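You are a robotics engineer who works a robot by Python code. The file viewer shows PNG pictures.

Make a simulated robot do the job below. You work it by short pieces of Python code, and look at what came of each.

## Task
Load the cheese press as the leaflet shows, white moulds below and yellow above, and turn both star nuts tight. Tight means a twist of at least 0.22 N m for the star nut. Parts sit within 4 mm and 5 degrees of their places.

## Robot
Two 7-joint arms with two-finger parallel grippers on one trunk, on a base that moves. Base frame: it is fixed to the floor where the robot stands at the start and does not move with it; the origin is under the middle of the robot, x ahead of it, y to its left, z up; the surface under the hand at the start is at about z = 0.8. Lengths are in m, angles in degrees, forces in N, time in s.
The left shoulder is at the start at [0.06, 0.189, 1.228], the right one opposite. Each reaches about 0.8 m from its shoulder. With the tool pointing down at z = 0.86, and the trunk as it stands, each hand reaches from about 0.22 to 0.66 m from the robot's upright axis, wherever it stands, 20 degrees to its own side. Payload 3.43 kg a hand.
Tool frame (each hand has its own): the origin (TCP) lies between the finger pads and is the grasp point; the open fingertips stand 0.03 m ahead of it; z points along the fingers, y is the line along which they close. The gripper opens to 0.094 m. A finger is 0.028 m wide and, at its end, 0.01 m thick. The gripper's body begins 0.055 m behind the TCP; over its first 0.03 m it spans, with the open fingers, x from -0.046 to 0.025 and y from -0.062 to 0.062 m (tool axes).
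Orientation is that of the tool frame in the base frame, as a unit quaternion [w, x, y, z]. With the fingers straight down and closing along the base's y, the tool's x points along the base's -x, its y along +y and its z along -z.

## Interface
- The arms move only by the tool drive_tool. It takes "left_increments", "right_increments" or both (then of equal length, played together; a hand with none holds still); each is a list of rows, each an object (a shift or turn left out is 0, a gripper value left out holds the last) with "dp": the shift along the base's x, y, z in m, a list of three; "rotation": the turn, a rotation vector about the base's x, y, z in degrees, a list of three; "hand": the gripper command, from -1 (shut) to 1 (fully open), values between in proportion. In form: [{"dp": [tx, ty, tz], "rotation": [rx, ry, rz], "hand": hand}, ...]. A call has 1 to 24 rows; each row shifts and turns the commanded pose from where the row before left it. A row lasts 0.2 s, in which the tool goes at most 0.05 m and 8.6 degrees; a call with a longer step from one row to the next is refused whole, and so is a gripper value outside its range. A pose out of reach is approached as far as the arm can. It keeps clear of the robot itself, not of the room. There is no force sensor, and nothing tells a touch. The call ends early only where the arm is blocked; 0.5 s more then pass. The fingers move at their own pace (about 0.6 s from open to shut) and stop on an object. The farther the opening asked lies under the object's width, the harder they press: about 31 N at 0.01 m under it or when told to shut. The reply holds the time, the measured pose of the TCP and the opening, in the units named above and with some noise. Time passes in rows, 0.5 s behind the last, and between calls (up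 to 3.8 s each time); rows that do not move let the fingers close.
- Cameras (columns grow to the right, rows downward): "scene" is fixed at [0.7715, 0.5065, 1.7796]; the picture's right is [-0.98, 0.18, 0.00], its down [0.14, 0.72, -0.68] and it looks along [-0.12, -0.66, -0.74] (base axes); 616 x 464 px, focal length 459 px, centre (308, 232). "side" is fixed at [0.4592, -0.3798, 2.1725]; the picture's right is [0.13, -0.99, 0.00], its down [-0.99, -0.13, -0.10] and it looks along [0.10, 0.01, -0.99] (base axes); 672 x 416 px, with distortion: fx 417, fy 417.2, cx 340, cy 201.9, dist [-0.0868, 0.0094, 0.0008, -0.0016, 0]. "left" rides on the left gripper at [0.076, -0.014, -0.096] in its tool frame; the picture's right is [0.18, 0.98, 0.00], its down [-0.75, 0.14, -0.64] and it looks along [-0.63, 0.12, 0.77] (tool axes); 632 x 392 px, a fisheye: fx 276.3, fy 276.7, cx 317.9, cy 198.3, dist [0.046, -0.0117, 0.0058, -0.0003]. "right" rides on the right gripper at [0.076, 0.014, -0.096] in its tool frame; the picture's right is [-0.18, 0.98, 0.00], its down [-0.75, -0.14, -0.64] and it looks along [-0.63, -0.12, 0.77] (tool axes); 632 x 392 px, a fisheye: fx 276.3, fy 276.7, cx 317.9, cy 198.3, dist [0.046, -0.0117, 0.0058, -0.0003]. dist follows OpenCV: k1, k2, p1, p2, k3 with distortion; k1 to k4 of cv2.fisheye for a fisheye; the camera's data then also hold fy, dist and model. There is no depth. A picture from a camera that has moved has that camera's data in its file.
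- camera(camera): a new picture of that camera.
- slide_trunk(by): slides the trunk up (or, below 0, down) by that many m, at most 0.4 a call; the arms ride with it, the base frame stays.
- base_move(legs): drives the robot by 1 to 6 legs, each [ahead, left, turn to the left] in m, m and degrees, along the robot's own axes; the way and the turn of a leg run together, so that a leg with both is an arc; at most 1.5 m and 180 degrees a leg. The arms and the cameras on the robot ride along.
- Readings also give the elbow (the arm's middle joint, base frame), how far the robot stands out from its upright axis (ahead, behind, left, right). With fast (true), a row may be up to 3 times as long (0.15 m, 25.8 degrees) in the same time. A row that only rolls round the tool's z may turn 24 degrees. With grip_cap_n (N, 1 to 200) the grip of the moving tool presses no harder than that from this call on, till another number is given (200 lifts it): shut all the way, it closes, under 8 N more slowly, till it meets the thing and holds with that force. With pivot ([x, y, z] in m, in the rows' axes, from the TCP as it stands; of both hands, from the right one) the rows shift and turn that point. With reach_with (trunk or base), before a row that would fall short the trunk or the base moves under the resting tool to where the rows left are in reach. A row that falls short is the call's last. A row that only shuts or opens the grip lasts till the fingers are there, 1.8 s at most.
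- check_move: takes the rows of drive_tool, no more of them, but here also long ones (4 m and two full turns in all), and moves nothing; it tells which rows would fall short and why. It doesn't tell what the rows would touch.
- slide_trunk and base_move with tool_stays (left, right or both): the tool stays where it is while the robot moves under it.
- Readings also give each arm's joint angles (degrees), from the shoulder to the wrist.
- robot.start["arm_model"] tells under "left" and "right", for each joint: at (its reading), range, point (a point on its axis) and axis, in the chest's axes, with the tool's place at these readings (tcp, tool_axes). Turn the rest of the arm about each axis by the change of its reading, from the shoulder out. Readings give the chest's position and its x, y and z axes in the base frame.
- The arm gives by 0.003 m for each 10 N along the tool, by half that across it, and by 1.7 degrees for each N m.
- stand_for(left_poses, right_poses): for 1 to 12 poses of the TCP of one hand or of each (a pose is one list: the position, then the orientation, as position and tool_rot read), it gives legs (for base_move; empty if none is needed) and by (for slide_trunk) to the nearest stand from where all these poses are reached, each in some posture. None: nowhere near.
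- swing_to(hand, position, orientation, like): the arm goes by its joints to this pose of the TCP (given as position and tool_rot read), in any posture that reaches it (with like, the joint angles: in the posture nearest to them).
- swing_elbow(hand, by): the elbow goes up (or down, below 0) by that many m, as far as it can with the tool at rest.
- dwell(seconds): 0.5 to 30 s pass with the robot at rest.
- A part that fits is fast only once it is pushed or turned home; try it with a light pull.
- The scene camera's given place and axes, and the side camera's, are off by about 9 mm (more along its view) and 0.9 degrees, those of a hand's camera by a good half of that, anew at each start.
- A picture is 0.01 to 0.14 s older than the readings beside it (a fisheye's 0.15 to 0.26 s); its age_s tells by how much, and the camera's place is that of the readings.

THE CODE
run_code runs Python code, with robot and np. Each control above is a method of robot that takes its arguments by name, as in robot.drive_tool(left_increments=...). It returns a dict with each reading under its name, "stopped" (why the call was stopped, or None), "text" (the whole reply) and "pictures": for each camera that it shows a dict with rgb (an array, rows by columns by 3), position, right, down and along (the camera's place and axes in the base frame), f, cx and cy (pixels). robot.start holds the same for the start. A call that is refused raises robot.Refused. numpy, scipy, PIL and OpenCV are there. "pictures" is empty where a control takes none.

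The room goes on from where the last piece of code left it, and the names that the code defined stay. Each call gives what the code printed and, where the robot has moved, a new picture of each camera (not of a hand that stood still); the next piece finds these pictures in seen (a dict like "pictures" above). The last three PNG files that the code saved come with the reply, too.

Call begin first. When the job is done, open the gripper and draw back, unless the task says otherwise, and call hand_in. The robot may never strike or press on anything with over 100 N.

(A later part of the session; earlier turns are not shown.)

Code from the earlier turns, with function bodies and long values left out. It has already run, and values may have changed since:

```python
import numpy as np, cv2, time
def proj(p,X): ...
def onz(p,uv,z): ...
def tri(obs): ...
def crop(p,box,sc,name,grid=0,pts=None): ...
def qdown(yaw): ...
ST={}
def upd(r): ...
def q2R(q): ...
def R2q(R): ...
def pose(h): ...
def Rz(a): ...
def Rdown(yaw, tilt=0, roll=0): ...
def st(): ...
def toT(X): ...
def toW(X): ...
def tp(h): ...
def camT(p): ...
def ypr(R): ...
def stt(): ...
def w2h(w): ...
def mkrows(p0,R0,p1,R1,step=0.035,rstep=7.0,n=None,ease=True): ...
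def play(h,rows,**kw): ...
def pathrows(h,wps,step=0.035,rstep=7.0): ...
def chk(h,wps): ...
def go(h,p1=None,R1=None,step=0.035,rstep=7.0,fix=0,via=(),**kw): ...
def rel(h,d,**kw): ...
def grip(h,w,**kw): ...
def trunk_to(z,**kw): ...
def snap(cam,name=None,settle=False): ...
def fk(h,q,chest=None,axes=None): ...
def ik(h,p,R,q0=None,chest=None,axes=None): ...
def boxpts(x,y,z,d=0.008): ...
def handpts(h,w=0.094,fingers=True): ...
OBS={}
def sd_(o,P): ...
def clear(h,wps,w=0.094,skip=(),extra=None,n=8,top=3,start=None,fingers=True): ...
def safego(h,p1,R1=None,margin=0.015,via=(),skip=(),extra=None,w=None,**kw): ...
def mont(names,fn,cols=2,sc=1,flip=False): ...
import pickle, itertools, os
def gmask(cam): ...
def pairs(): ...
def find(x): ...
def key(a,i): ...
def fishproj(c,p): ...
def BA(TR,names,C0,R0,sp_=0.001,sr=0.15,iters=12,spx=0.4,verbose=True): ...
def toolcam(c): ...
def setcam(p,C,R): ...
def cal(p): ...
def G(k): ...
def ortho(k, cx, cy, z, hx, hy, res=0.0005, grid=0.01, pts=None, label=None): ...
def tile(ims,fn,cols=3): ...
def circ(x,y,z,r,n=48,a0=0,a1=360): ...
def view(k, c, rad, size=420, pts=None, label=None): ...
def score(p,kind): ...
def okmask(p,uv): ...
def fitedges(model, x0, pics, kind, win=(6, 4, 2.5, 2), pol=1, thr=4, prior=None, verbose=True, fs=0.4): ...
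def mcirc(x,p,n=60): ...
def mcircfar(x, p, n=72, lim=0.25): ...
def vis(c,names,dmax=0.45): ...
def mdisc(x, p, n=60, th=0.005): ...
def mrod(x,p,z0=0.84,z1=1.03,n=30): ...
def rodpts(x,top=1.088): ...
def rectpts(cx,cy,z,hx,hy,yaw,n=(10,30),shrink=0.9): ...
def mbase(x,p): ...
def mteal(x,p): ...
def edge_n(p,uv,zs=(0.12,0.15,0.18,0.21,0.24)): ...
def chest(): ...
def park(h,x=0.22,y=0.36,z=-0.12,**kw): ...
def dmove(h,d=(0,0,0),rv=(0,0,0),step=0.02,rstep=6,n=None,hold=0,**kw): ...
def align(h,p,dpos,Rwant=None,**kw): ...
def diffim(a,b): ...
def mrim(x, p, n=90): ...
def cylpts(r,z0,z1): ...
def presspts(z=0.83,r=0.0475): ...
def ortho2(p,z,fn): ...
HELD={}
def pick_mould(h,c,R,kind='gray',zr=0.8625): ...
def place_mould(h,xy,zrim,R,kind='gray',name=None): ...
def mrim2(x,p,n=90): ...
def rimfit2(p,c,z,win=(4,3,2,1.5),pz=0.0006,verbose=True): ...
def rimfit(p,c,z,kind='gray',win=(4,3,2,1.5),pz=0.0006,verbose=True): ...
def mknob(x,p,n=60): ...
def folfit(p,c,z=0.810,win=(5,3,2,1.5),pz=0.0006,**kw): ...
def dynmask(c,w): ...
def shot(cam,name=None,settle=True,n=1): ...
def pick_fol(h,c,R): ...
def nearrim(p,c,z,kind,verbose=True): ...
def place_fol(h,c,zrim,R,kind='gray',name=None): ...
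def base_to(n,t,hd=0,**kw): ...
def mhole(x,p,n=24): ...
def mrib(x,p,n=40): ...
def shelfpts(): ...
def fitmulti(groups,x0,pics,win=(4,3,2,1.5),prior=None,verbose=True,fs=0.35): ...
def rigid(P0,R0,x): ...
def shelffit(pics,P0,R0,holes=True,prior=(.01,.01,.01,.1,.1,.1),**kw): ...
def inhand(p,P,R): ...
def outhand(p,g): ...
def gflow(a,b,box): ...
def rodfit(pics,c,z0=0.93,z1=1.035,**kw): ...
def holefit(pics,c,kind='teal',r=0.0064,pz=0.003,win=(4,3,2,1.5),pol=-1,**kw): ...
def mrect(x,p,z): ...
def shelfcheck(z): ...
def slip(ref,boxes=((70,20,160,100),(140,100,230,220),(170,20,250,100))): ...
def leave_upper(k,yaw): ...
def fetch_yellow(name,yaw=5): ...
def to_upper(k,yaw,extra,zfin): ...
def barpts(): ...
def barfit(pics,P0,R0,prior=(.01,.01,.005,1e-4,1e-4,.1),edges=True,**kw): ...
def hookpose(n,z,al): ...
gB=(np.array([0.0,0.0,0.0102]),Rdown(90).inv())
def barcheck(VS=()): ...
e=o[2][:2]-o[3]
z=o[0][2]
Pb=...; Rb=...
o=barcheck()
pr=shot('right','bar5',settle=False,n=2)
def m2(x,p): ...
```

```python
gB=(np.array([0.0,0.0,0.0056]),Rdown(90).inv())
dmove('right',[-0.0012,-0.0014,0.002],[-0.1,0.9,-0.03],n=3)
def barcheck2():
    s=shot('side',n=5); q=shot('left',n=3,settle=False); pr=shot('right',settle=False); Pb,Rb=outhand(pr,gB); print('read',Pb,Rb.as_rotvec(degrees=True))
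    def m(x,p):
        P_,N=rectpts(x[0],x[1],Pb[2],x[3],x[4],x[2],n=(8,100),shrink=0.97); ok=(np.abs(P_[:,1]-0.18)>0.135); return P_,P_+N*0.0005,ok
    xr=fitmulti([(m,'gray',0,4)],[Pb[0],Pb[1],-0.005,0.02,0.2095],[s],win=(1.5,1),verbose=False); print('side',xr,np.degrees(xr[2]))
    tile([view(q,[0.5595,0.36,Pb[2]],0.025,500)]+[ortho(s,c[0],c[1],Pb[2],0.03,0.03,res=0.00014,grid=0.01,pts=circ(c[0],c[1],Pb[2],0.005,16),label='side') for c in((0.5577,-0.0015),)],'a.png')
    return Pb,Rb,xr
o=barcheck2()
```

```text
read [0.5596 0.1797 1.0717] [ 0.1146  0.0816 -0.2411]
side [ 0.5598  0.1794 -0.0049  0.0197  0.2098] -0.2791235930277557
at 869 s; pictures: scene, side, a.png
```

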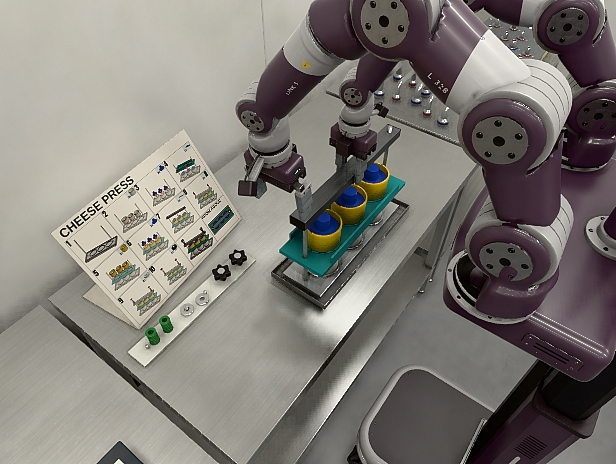

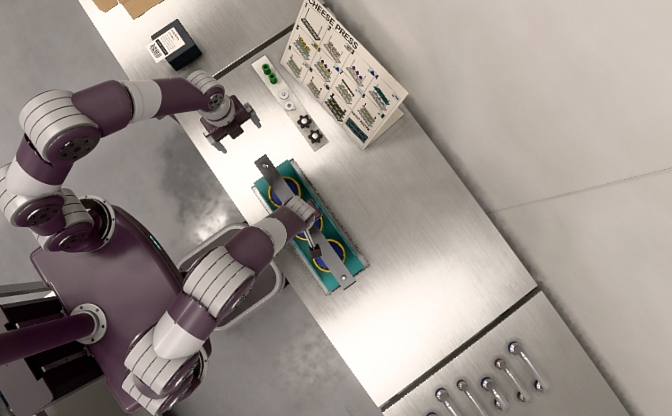

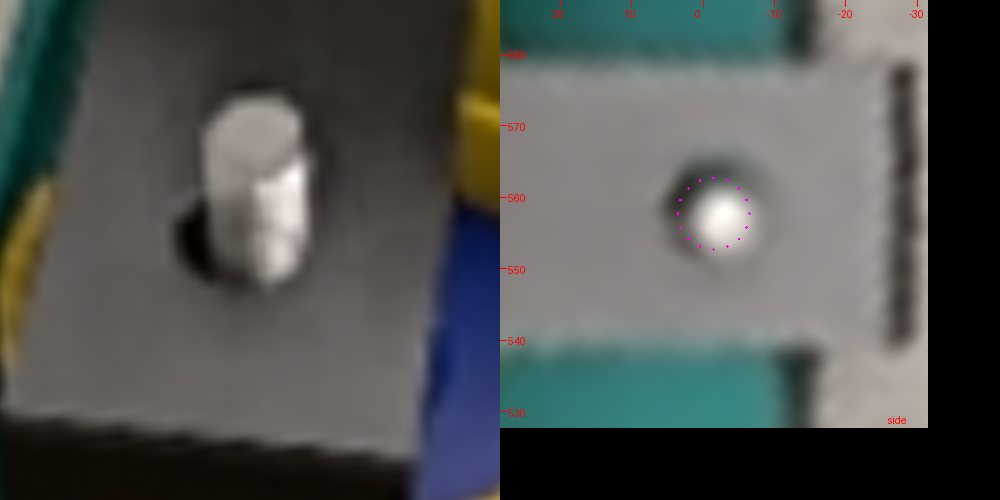

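```python
import inspect
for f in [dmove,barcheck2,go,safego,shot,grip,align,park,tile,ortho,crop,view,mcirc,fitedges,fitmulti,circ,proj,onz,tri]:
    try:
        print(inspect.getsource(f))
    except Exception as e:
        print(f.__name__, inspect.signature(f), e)
stt()
```

```text
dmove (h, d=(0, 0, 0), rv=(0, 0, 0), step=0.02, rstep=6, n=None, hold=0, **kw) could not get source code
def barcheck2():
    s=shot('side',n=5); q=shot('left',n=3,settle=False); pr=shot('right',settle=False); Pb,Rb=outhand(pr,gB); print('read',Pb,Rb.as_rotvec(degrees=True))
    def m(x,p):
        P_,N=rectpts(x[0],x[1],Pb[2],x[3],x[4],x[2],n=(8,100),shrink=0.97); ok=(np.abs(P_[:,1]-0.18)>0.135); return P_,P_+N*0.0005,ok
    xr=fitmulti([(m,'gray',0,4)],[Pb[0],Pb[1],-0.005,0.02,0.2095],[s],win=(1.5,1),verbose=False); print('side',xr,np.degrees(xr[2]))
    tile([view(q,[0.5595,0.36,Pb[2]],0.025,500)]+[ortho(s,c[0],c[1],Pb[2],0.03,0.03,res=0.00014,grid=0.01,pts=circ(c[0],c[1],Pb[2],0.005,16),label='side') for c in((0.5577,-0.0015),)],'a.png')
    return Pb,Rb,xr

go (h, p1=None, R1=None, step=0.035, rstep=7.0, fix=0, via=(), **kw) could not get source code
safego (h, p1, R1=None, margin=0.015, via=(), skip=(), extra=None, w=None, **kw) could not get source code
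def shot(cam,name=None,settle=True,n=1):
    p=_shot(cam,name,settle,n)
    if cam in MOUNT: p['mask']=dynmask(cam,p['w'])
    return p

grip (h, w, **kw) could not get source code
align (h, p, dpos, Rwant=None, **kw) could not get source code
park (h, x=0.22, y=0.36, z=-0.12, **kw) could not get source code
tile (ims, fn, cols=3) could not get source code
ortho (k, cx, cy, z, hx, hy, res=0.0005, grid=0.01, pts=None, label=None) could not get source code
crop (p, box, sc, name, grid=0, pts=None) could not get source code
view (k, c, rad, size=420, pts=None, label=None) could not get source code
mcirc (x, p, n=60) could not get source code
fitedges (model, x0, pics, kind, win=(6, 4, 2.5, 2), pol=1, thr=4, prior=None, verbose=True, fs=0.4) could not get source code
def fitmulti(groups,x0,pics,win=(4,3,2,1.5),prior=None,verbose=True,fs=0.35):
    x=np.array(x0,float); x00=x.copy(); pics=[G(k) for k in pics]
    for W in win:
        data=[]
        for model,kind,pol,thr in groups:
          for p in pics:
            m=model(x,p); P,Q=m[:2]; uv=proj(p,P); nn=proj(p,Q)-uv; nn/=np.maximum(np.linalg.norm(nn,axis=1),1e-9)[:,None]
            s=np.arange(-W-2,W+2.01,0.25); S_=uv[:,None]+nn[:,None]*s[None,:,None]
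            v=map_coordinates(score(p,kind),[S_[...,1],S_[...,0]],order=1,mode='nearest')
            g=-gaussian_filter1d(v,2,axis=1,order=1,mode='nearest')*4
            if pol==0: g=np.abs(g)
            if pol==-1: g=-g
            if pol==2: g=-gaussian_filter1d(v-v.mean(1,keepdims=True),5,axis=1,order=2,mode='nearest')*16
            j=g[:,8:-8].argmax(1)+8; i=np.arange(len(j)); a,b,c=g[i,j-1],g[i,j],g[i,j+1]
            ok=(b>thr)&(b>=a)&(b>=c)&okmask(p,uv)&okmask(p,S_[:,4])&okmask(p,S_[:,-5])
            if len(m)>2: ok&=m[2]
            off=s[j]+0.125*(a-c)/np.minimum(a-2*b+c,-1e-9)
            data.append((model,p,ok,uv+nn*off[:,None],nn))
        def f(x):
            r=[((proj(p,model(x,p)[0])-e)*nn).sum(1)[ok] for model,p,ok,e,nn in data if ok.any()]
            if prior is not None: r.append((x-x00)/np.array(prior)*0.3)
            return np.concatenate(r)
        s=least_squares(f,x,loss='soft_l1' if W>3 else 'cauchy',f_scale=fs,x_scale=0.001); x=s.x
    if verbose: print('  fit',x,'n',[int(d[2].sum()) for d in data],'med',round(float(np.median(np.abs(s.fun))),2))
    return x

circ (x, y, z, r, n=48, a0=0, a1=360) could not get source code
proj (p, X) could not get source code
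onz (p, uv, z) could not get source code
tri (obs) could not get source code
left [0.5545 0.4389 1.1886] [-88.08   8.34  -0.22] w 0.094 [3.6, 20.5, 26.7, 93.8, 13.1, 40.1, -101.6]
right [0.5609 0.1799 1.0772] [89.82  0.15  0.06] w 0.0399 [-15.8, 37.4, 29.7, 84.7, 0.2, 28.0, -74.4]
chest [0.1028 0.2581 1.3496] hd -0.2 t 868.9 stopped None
at 869 s; pictures: none, as the robot has not moved
```

```python
print(dmove('right',(-0.0016,0,0),n=2,hold=2))
Pb,Rb,xr=barcheck2()
```

```text
True
read [0.5576 0.1797 1.0717] [ 0.0893 -0.0461 -0.1882]
side [ 0.5584  0.1786 -0.0046  0.0198  0.2097] -0.26318325297225764
at 870 s; pictures: scene, side, a.png
```

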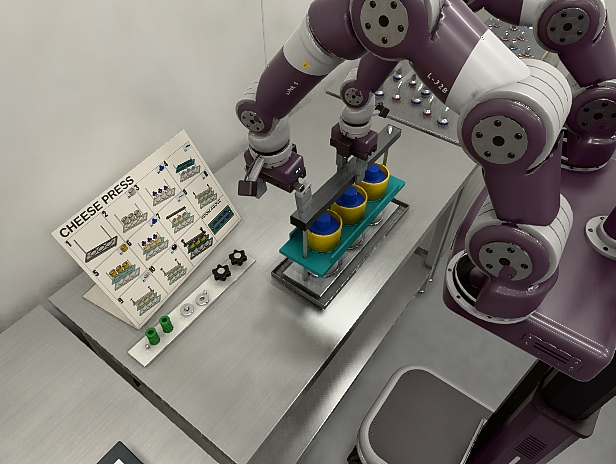

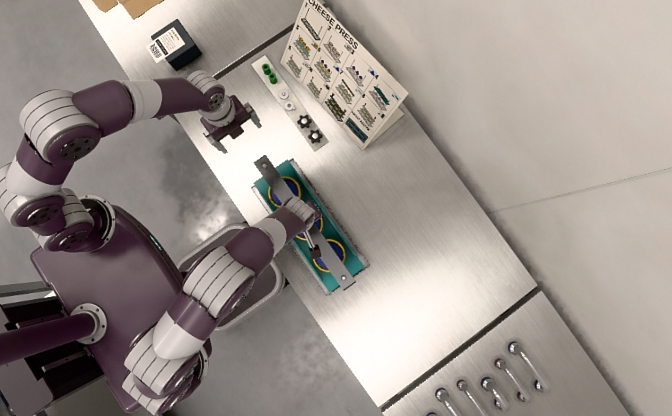

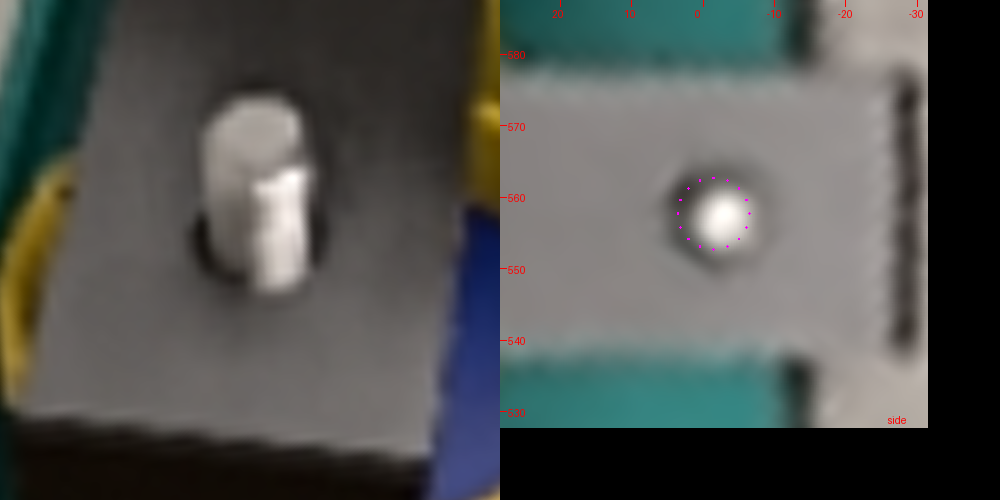

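```python
def rd(h,k=3):
    ps=[shot(h,settle=False) for _ in range(k)]
    return np.mean([p['tcp'] for p in ps],0), ps[-1]['R']
dmove('right',(0,0.0004,0),n=1,hold=1)
p0,R0_=rd('right'); print(p0)
zc=p0[2]
for i in range(6):
    ok=dmove('right',(0,0,-0.002),n=1,hold=1); zc-=0.002
    p,R_=rd('right'); print(i,ok,p,round((p[2]-zc)*1000,2),(R_*Rdown(90).inv()).as_rotvec(degrees=True))
    if (not ok) or p[2]-zc>0.0018: print('abort'); break
Pb,Rb,xr=barcheck2()
```

```text
[0.5575 0.1803 1.0776]
0 True [0.5589 0.18   1.0749] -0.75 [ 0.1057  0.0291 -0.2228]
1 True [0.5582 0.1815 1.0739] 0.27 [ 0.1312  0.0317 -0.2087]
2 True [0.5575 0.1796 1.0712] -0.37 [ 0.0567 -0.0488 -0.2687]
3 True [0.5574 0.18   1.0691] -0.47 [ 0.0722  0.0042 -0.2037]
4 True [0.5587 0.1799 1.0678] 0.17 [ 0.0425 -0.0328 -0.2003]
5 True [0.5571 0.1802 1.064 ] -1.61 [ 0.0828  0.0166 -0.2766]
read [0.5572 0.1803 1.0585] [ 0.0765 -0.0303 -0.2641]
side [ 0.558   0.1795 -0.0049  0.0198  0.2099] -0.27803264426790436
at 875 s; pictures: scene, right, side, a.png
```

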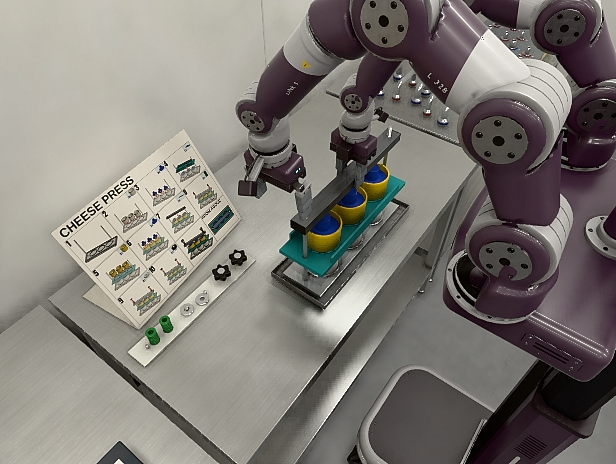

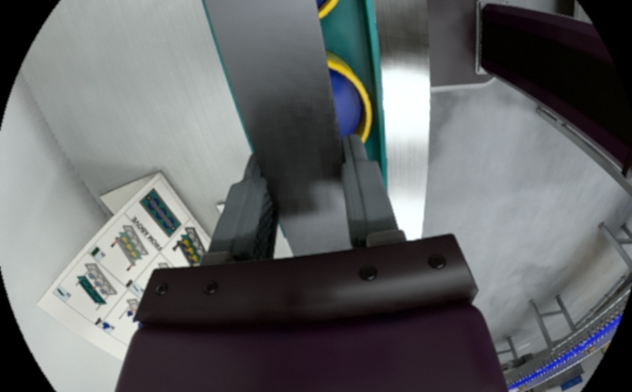

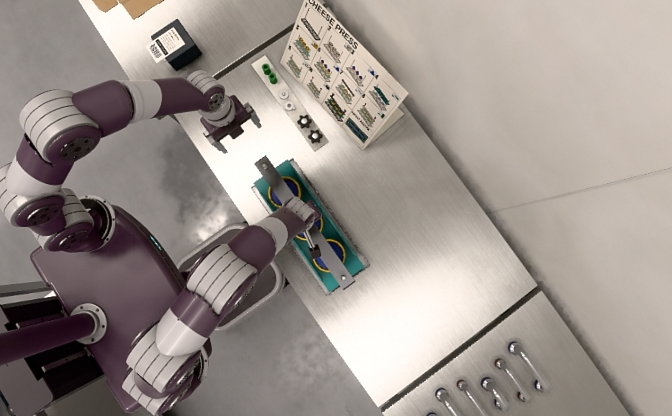

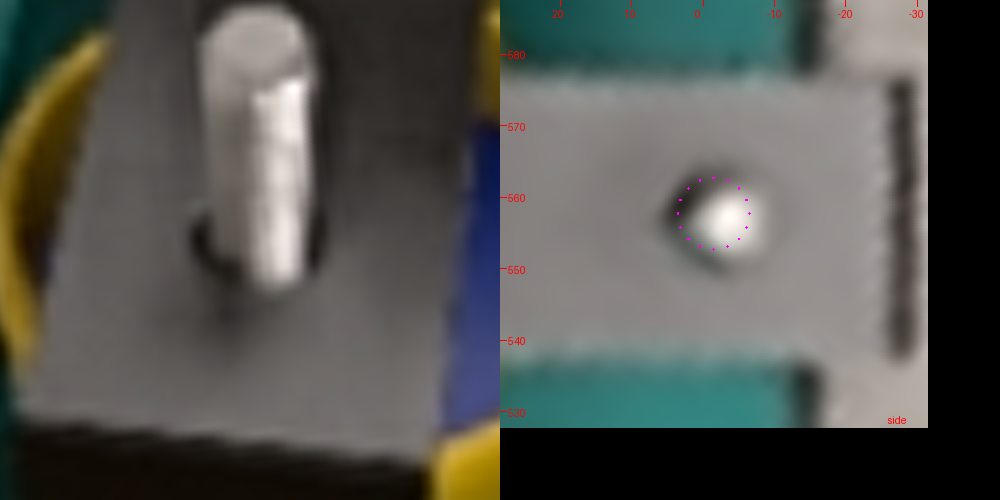

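```python
zc=np.mean([rd('right')[0][2]]); dmove('right',(0,0,0),n=1); p,_=rd('right'); dmove('right',(0,0,0),n=1); p2,_=rd('right'); zc=(zc+p[2]+p2[2])/3; print(zc)
for i in range(20):
    st=0.003 if zc>1.038 else 0.0015
    ok=dmove('right',(0,0,-st),n=1,hold=1); zc-=st
    p,R_=rd('right'); print(i,ok,p,round(zc,4),round((p[2]-zc)*1000,2),(R_*Rdown(90).inv()).as_rotvec(degrees=True))
    if (not ok) or p[2]-zc>0.0019 or zc<1.0275: print('end'); break
Pb,Rb,xr=barcheck2()
```

```text
1.0641038247605283
0 True [0.558  0.1804 1.0621] 1.0611 1.04 [ 0.0546 -0.0333 -0.2416]
1 True [0.5575 0.1806 1.0593] 1.0581 1.18 [ 0.0507 -0.0324 -0.1986]
2 True [0.5582 0.1802 1.0566] 1.0551 1.54 [ 0.1273 -0.0618 -0.2056]
3 True [0.5586 0.18   1.0531] 1.0521 0.95 [ 0.0818 -0.0222 -0.2375]
4 True [0.5577 0.1801 1.0507] 1.0491 1.62 [ 0.0401 -0.0054 -0.2266]
5 True [0.5586 0.1802 1.0469] 1.0461 0.81 [ 0.0937 -0.0409 -0.1914]
6 True [0.559  0.1805 1.0455] 1.0431 2.44 [ 0.0662 -0.0221 -0.2164]
end
read [0.559  0.1804 1.04  ] [ 0.0571 -0.0709 -0.2155]
side [ 0.5587  0.1793 -0.0051  0.0197  0.2096] -0.2940641248253747
at 880 s; pictures: scene, right, side, a.png
```

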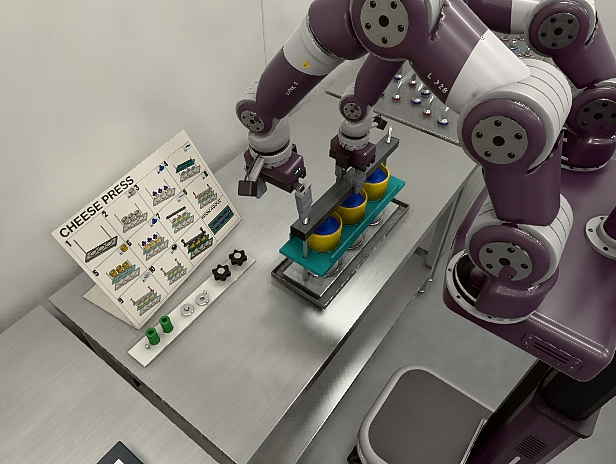

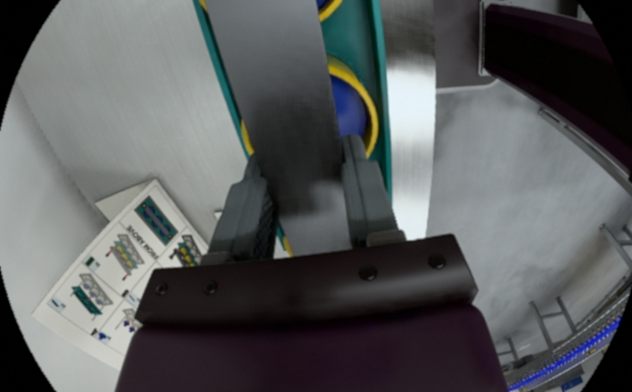

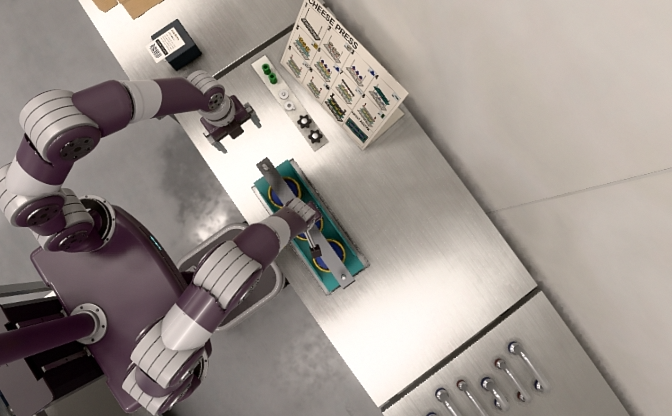

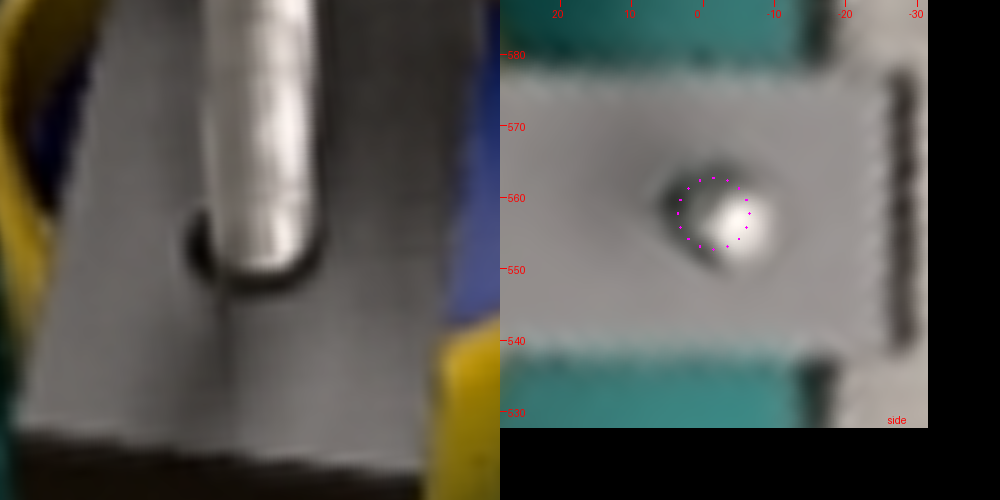

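```python
def rd(h,k=3):
    ps=[]
    for _ in range(k):
        dmove(h,(0,0,0),n=1); ps.append(shot(h,settle=False))
    return np.mean([p['tcp'] for p in ps],0), ps[-1]['R']
dmove('right',(-0.0005,0,0),n=1)
p,R_=rd('right',4); print(p, zc)
zc+=0.0011
for i in range(20):
    st=0.003 if zc>1.038 else 0.0015
    ok=dmove('right',(0,0,-st),n=1,hold=1); zc-=st
    p,R_=rd('right',2); print(i,ok,p,round(zc,4),round((p[2]-zc)*1000,2),(R_*Rdown(90).inv()).as_rotvec(degrees=True))
    if (not ok) or p[2]-zc>0.0017 or zc<1.0275: print('end'); break
Pb,Rb,xr=barcheck2()
```

```text
[0.5567 0.1806 1.044 ] 1.043103824760529
0 True [0.5576 0.1803 1.0413] 1.0412 0.07 [ 0.0701 -0.0222 -0.2195]
1 True [0.5571 0.1807 1.0395] 1.0382 1.33 [ 0.1179 -0.056  -0.1984]
2 True [0.5571 0.1805 1.0351] 1.0352 -0.11 [ 0.0576 -0.0653 -0.2161]
3 True [0.5575 0.1806 1.0349] 1.0337 1.24 [ 0.1005  0.0173 -0.146 ]
4 True [0.5576 0.1812 1.0329] 1.0322 0.68 [ 0.0814 -0.0294 -0.2309]
5 True [0.5579 0.1803 1.0314] 1.0307 0.74 [ 0.1236 -0.0608 -0.2748]
6 True [0.5574 0.1794 1.0299] 1.0292 0.66 [ 0.0111 -0.0514 -0.2119]
7 True [0.5574 0.1805 1.0295] 1.0277 1.84 [ 0.0123  0.0893 -0.2082]
end
read [0.5573 0.1805 1.0239] [ 0.0081  0.0989 -0.2112]
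side [ 0.5579  0.1789 -0.0053  0.0198  0.2095] -0.30116013008284476
at 892 s; pictures: scene, right, side, a.png
```

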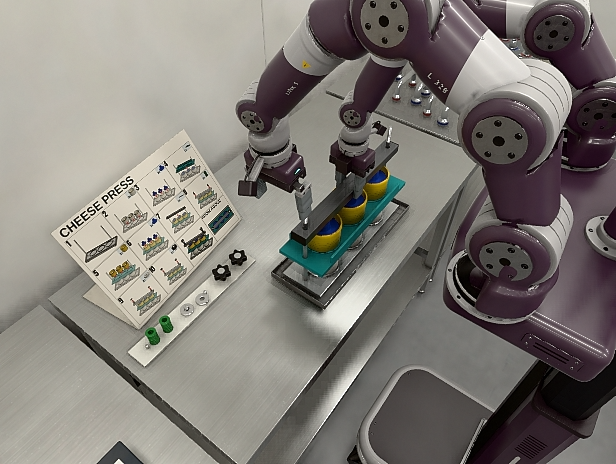

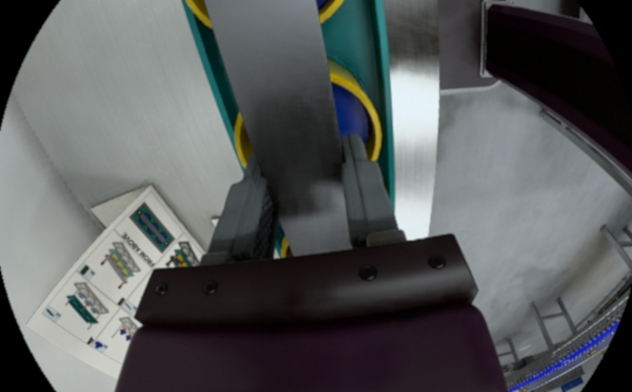

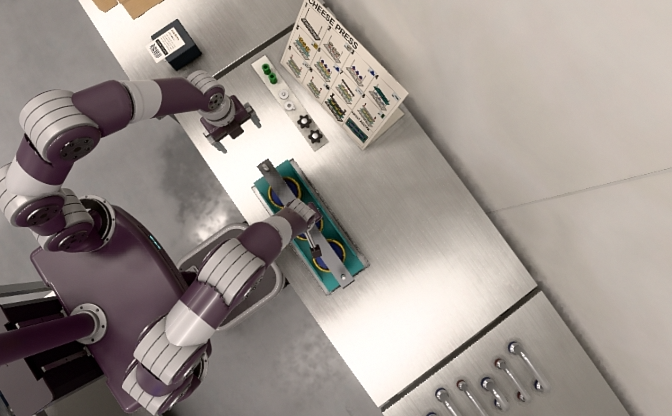

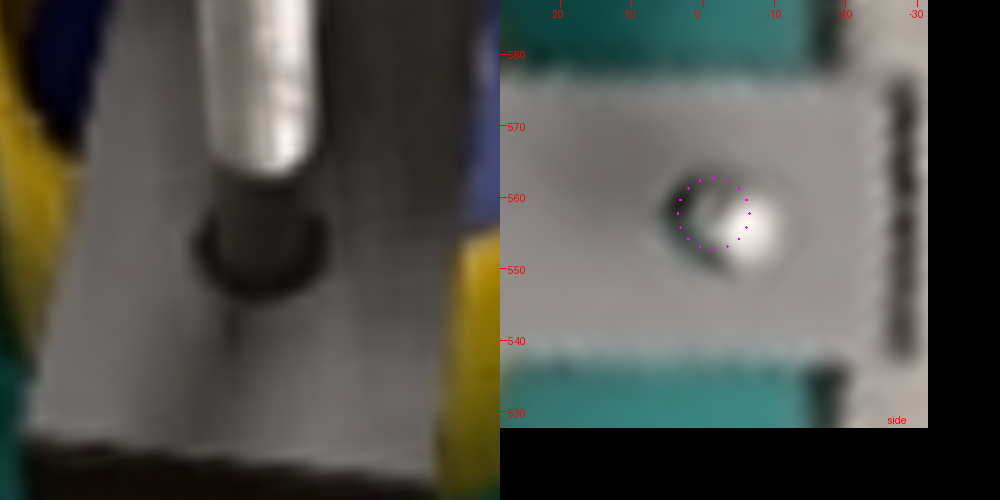

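```python
dmove('right',(0,0,-0.0015),n=1,hold=1); p,R_=rd('right',4); print(p,(R_*Rdown(90).inv()).as_rotvec(degrees=True))
if p[2]>1.0285:
    dmove('right',(0,0,0.002),n=1,hold=1); print(rd('right',3)[0])
    grip('right',0.052); grip('right',0.062)
    print(tp('right'))
    dmove('right',(0,0,0.05),step=0.015)
    s=shot('side',n=4); q=shot('left',n=3,settle=False); r=shot('right',n=3,settle=False); sc=shot('scene',n=4,settle=False)
    tile([view(q,[0.5595,0.36,1.03],0.05,500),view(sc,[0.5595,0.18,1.0],0.25,500),view(r,[0.5595,0.25,1.02],0.12,500)],'a.png')
stt()
```

```text
[0.5574 0.1805 1.0295] [ 0.0117  0.1446 -0.214 ]
[0.5574 0.1806 1.0296]
(array([0.5584, 0.18  , 1.0281]), Rotation.from_matrix(array([[-0.0032, -1.    , -0.0019],
                            [-1.    ,  0.0032,  0.0007],
                            [-0.0007,  0.0019, -1.    ]])))
left [0.5544 0.4388 1.1883] [-88.08   8.34  -0.22] w 0.094 [3.6, 20.5, 26.7, 93.8, 13.1, 40.1, -101.6]
right [0.5574 0.1813 1.0792] [89.82  0.04  0.11] w 0.0618 [-16.0, 37.0, 29.8, 84.9, 0.1, 28.3, -74.1]
chest [0.1015 0.2574 1.35  ] hd -0.2 t 898.4 stopped None
at 898 s; pictures: scene, right, side, a.png
```

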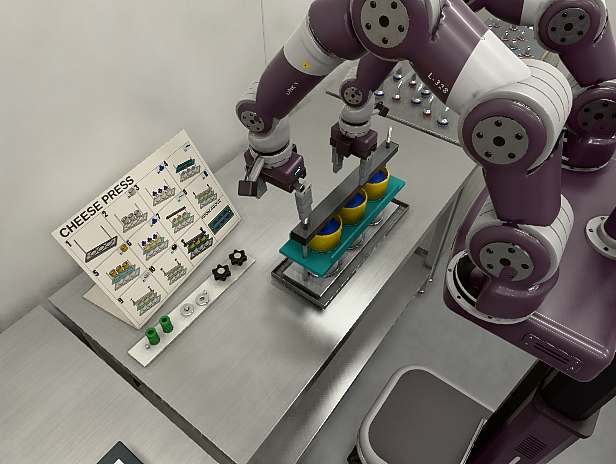

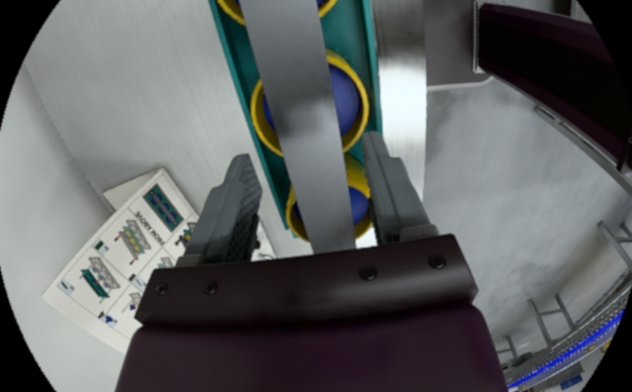

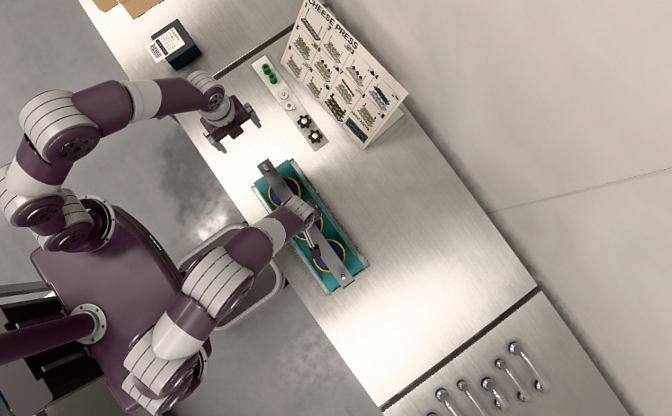

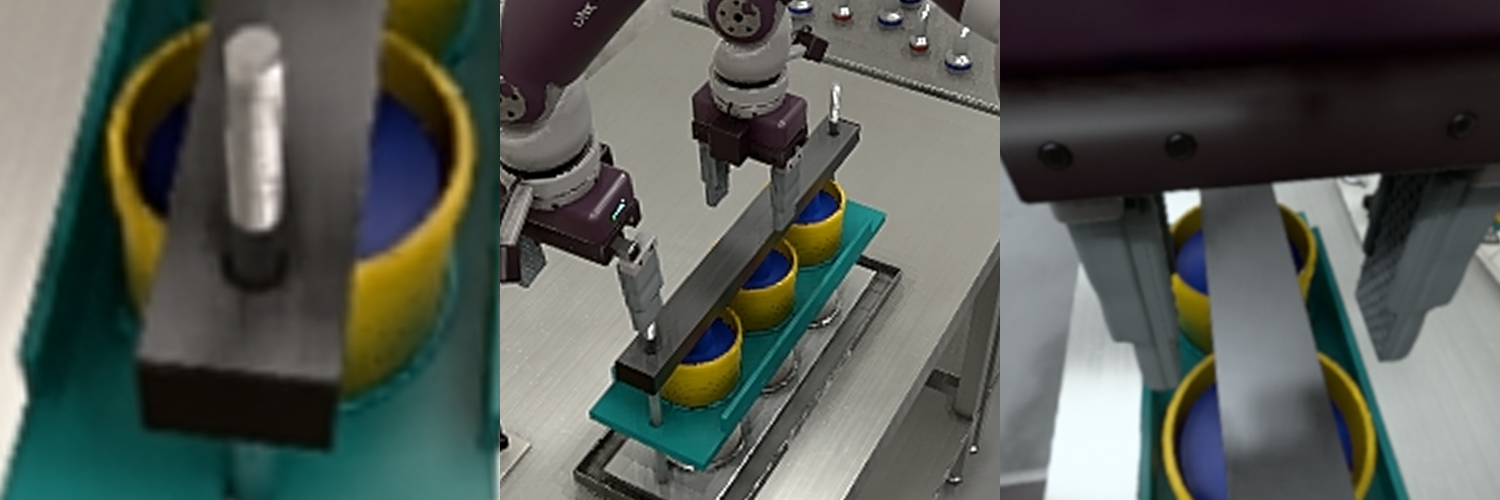

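```python
for k,v in OBS.items(): print(k,v.shape,v.min(0),v.max(0))
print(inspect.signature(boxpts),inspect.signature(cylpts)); print(HELD)
dmove('right',(0,0,0.09),step=0.03)
stt()
tile([view(k,[0.745,0.56,0.83],0.2,520,label=k) for k in ['Lc0','Lc1','Lc2','Lc3','Ld0','Ld1']],'a.png')
```

```text
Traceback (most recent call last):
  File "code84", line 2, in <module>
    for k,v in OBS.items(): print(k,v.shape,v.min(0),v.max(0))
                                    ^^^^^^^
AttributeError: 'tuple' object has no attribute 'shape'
at 898 s; pictures: none, as the robot has not moved
```

```python
for k,v in OBS.items(): print(k,v)
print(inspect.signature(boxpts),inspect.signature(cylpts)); print(HELD)
dmove('right',(0,0,0.09),step=0.03)
stt()
tile([view(k,[0.745,0.56,0.83],0.2,520,label=k) for k in ['Lc0','Lc1','Lc2','Lc3','Ld0','Ld1']],'a.png')
```

```text
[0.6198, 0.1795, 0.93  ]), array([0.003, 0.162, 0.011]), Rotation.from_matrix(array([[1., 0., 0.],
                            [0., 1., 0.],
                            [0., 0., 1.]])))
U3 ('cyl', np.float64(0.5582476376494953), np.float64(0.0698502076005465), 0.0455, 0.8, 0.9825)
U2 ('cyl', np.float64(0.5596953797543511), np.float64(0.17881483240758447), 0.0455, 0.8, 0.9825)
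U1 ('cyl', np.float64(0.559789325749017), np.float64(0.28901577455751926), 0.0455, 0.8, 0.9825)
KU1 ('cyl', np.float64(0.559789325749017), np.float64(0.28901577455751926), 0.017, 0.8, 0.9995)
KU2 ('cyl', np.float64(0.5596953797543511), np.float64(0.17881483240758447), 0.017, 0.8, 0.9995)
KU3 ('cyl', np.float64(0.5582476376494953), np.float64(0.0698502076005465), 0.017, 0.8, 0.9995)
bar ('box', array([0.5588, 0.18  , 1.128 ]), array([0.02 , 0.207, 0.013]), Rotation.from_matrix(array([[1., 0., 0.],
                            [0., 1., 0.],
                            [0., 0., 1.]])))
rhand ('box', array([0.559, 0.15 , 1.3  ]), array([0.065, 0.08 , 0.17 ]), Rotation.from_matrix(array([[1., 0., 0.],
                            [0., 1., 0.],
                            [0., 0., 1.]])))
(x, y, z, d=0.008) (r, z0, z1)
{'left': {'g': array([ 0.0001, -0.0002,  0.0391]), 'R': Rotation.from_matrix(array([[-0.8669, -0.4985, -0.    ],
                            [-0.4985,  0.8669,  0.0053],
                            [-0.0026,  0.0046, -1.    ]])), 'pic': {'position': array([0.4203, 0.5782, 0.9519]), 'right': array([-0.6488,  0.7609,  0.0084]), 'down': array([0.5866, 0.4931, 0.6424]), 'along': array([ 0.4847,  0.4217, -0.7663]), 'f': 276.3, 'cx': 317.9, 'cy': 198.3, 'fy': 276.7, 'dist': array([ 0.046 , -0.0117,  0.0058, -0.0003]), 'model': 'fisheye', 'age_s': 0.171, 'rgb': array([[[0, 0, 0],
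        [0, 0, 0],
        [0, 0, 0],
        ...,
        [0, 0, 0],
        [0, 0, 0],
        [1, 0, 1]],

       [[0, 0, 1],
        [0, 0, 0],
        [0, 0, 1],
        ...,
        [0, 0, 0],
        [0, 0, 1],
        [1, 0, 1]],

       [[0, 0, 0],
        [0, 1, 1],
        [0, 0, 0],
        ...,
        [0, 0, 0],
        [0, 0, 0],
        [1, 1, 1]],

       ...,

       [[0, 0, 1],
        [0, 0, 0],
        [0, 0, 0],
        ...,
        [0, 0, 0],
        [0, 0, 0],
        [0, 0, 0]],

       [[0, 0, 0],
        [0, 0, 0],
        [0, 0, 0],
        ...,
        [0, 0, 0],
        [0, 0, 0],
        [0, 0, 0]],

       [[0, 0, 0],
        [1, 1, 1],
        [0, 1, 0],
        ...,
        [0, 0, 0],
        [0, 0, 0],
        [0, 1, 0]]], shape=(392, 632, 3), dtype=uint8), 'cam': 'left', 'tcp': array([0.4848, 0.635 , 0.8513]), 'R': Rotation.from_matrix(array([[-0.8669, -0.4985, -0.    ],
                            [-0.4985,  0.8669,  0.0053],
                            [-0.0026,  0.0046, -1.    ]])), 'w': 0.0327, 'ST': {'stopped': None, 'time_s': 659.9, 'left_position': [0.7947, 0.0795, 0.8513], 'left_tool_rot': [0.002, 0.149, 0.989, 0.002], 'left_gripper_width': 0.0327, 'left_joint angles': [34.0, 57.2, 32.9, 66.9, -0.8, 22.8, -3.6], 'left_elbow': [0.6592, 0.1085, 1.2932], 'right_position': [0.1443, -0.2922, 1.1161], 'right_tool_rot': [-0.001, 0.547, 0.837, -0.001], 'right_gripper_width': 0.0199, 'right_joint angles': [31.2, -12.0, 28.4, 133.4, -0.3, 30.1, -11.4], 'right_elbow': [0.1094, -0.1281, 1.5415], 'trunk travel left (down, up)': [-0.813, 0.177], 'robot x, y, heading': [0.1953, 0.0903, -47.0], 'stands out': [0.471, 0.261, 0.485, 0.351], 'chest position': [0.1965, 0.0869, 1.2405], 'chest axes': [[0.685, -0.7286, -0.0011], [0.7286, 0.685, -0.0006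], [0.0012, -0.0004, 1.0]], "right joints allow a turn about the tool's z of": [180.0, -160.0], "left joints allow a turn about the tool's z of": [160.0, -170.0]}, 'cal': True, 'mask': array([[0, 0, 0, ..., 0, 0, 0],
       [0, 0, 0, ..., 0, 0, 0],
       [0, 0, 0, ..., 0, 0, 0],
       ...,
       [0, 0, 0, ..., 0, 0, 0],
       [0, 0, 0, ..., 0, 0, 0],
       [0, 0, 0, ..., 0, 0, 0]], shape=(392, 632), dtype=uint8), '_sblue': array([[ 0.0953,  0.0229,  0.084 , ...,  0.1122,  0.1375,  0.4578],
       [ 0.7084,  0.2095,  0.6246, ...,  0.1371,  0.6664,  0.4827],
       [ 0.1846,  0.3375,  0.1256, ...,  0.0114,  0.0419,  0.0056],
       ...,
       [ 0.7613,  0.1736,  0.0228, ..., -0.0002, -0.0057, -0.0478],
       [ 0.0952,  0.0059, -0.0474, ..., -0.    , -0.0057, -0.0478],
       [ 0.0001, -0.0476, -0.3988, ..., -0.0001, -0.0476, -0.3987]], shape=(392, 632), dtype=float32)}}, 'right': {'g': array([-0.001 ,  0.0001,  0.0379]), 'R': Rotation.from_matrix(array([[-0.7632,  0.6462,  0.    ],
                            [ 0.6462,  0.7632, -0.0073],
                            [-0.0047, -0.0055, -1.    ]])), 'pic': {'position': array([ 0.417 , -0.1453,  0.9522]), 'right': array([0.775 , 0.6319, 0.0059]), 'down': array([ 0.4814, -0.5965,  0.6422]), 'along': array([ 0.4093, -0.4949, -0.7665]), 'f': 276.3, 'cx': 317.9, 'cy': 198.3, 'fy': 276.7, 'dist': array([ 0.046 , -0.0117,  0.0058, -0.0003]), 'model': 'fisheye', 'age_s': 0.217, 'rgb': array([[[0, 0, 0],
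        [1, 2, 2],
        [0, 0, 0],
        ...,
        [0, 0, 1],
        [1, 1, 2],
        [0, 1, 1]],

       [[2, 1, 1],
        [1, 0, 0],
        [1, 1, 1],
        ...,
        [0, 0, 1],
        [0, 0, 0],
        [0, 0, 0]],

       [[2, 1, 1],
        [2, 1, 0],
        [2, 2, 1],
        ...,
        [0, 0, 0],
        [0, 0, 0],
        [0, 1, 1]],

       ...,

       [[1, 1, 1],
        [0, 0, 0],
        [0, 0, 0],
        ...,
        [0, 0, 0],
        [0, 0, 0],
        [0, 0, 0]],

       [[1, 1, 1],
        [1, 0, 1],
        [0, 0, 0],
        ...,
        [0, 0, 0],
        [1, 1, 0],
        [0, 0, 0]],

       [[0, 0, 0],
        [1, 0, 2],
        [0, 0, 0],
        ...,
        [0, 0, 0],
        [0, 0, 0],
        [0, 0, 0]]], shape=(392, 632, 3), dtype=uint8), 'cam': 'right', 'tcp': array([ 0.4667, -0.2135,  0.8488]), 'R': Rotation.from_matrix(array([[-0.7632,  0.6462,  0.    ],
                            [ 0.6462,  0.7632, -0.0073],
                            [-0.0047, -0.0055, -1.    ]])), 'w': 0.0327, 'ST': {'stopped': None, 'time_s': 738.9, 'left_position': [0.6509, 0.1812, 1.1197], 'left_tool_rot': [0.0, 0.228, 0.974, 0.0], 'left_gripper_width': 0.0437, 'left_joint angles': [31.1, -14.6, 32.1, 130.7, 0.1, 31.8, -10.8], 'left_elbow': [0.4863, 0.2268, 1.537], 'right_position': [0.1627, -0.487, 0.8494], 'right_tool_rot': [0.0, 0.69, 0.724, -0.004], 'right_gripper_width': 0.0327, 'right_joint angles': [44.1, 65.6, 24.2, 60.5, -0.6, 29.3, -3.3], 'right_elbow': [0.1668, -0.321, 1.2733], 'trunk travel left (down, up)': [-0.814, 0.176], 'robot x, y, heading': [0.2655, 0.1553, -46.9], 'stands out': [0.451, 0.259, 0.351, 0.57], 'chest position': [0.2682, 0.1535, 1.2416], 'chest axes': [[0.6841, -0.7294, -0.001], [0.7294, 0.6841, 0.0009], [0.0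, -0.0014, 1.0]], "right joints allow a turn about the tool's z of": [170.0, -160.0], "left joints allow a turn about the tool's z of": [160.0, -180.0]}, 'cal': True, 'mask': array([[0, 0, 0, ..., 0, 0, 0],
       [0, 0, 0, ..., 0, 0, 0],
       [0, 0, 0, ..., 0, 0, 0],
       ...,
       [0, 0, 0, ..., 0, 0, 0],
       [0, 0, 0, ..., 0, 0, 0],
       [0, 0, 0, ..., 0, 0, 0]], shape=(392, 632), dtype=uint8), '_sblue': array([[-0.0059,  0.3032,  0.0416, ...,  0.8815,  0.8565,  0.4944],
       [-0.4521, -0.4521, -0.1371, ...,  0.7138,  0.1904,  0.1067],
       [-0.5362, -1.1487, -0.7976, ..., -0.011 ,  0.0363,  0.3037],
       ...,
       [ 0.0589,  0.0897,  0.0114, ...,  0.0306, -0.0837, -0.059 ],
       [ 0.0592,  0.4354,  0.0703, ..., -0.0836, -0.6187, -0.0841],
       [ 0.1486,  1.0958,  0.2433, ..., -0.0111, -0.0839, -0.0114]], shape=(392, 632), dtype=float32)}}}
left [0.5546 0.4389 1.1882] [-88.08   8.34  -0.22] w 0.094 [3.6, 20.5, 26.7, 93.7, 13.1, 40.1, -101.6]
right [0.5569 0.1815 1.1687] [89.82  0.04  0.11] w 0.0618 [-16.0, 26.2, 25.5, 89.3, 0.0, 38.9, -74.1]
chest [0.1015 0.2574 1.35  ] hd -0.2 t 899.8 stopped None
at 900 s; pictures: scene, right, side, a.png
```

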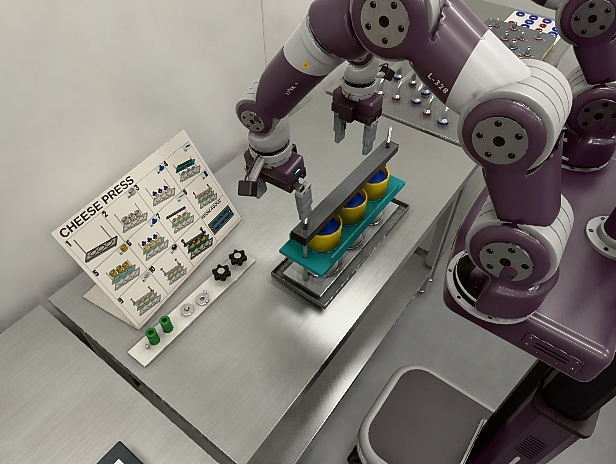

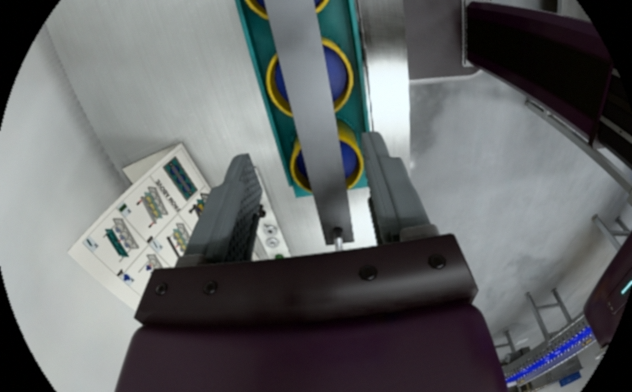

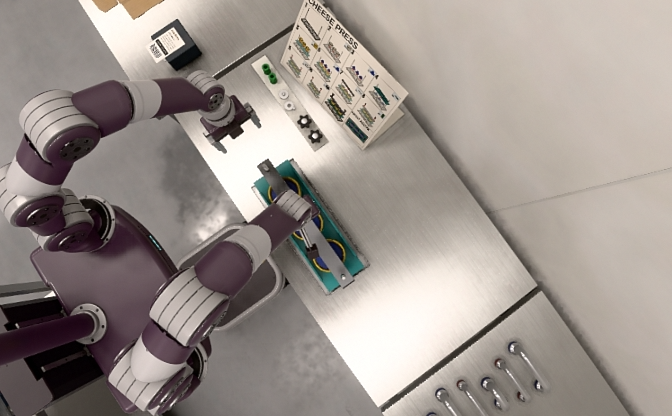

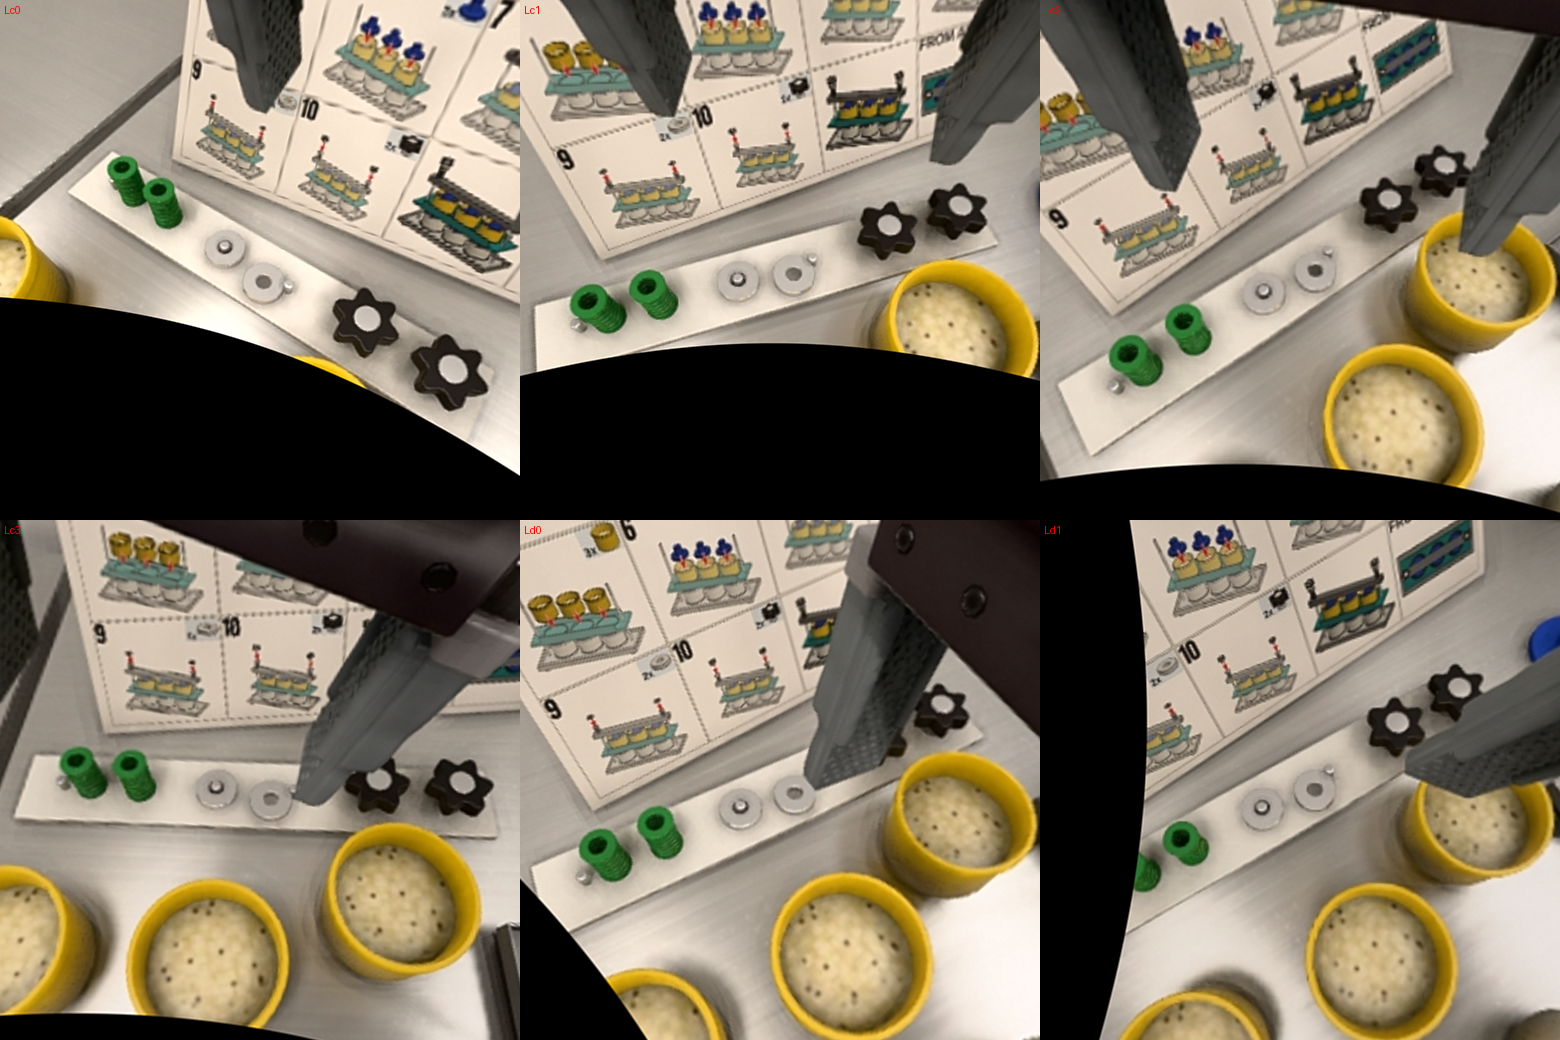

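```python
from scipy.spatial.transform import Rotation as Rot
OBS.pop('rhand',None)
OBS['bar']=('box',np.array([0.5585,0.18,1.012]),np.array([0.02,0.21,0.0125]),Rot.identity())
for k,v in OBS.items(): print(k,v[0],[np.round(a,3).tolist() if not isinstance(a,Rot) else np.round(a.as_rotvec(degrees=True),1).tolist() for a in v[1:]])
print(park('right',x=0.24,y=0.30,z=-0.12))
stt()
```

```text
rodA cyl [0.56, 0.36, 0.005, 0.8, 1.088]
rodB cyl [0.558, -0.0, 0.005, 0.8, 1.088]
table box [[0.725, 0.2, 0.4], [0.335, 2.0, 0.4], [0.0, 0.0, 0.0]]
wall box [[1.59, 0.2, 1.0], [0.5, 3.0, 2.0], [0.0, 0.0, 0.0]]
press box [[0.559, 0.18, 0.815], [0.085, 0.217, 0.016], [0.0, 0.0, 0.0]]
strip box [[0.745, 0.56, 0.828], [0.03, 0.19, 0.027], [0.0, 0.0, 0.0]]
leaflet box [[0.905, 0.505, 0.93], [0.005, 0.215, 0.152], [-1.9, 30.0, 7.0]]
M1 cyl [0.56, 0.29, 0.046, 0.8, 0.89]
M2 cyl [0.559, 0.18, 0.046, 0.8, 0.89]
M3 cyl [0.558, 0.071, 0.046, 0.8, 0.89]
K3 cyl [0.558, 0.071, 0.017, 0.8, 0.908]
K1 cyl [0.559, 0.29, 0.017, 0.8, 0.908]
K2 cyl [0.559, 0.18, 0.017, 0.8, 0.908]
shelf box [[0.559, 0.18, 0.914], [0.064, 0.2, 0.01], [0.0, 0.0, 0.0]]
ribF box [[0.498, 0.18, 0.93], [0.003, 0.162, 0.011], [0.0, 0.0, 0.0]]
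ribB box [[0.62, 0.18, 0.93], [0.003, 0.162, 0.011], [0.0, 0.0, 0.0]]
U3 cyl [0.558, 0.07, 0.046, 0.8, 0.982]
U2 cyl [0.56, 0.179, 0.046, 0.8, 0.982]
U1 cyl [0.56, 0.289, 0.046, 0.8, 0.982]
KU1 cyl [0.56, 0.289, 0.017, 0.8, 1.0]
KU2 cyl [0.56, 0.179, 0.017, 0.8, 1.0]
KU3 cyl [0.558, 0.07, 0.017, 0.8, 1.0]
bar box [[0.558, 0.18, 1.012], [0.02, 0.21, 0.012], [0.0, 0.0, 0.0]]
True
left [0.5545 0.4382 1.1883] [-88.08   8.34  -0.22] w 0.094 [3.6, 20.7, 28.9, 92.2, 13.3, 39.4, -101.8]
right [ 0.3393 -0.0439  1.2285] [-20.41   0.25   0.03] w 0.0618 [31.8, -12.2, 30.3, 132.5, 0.1, 29.2, -11.9]
chest [0.0999 0.2584 1.3586] hd -0.2 t 903.8 stopped None
at 904 s; pictures: scene, right, side
```

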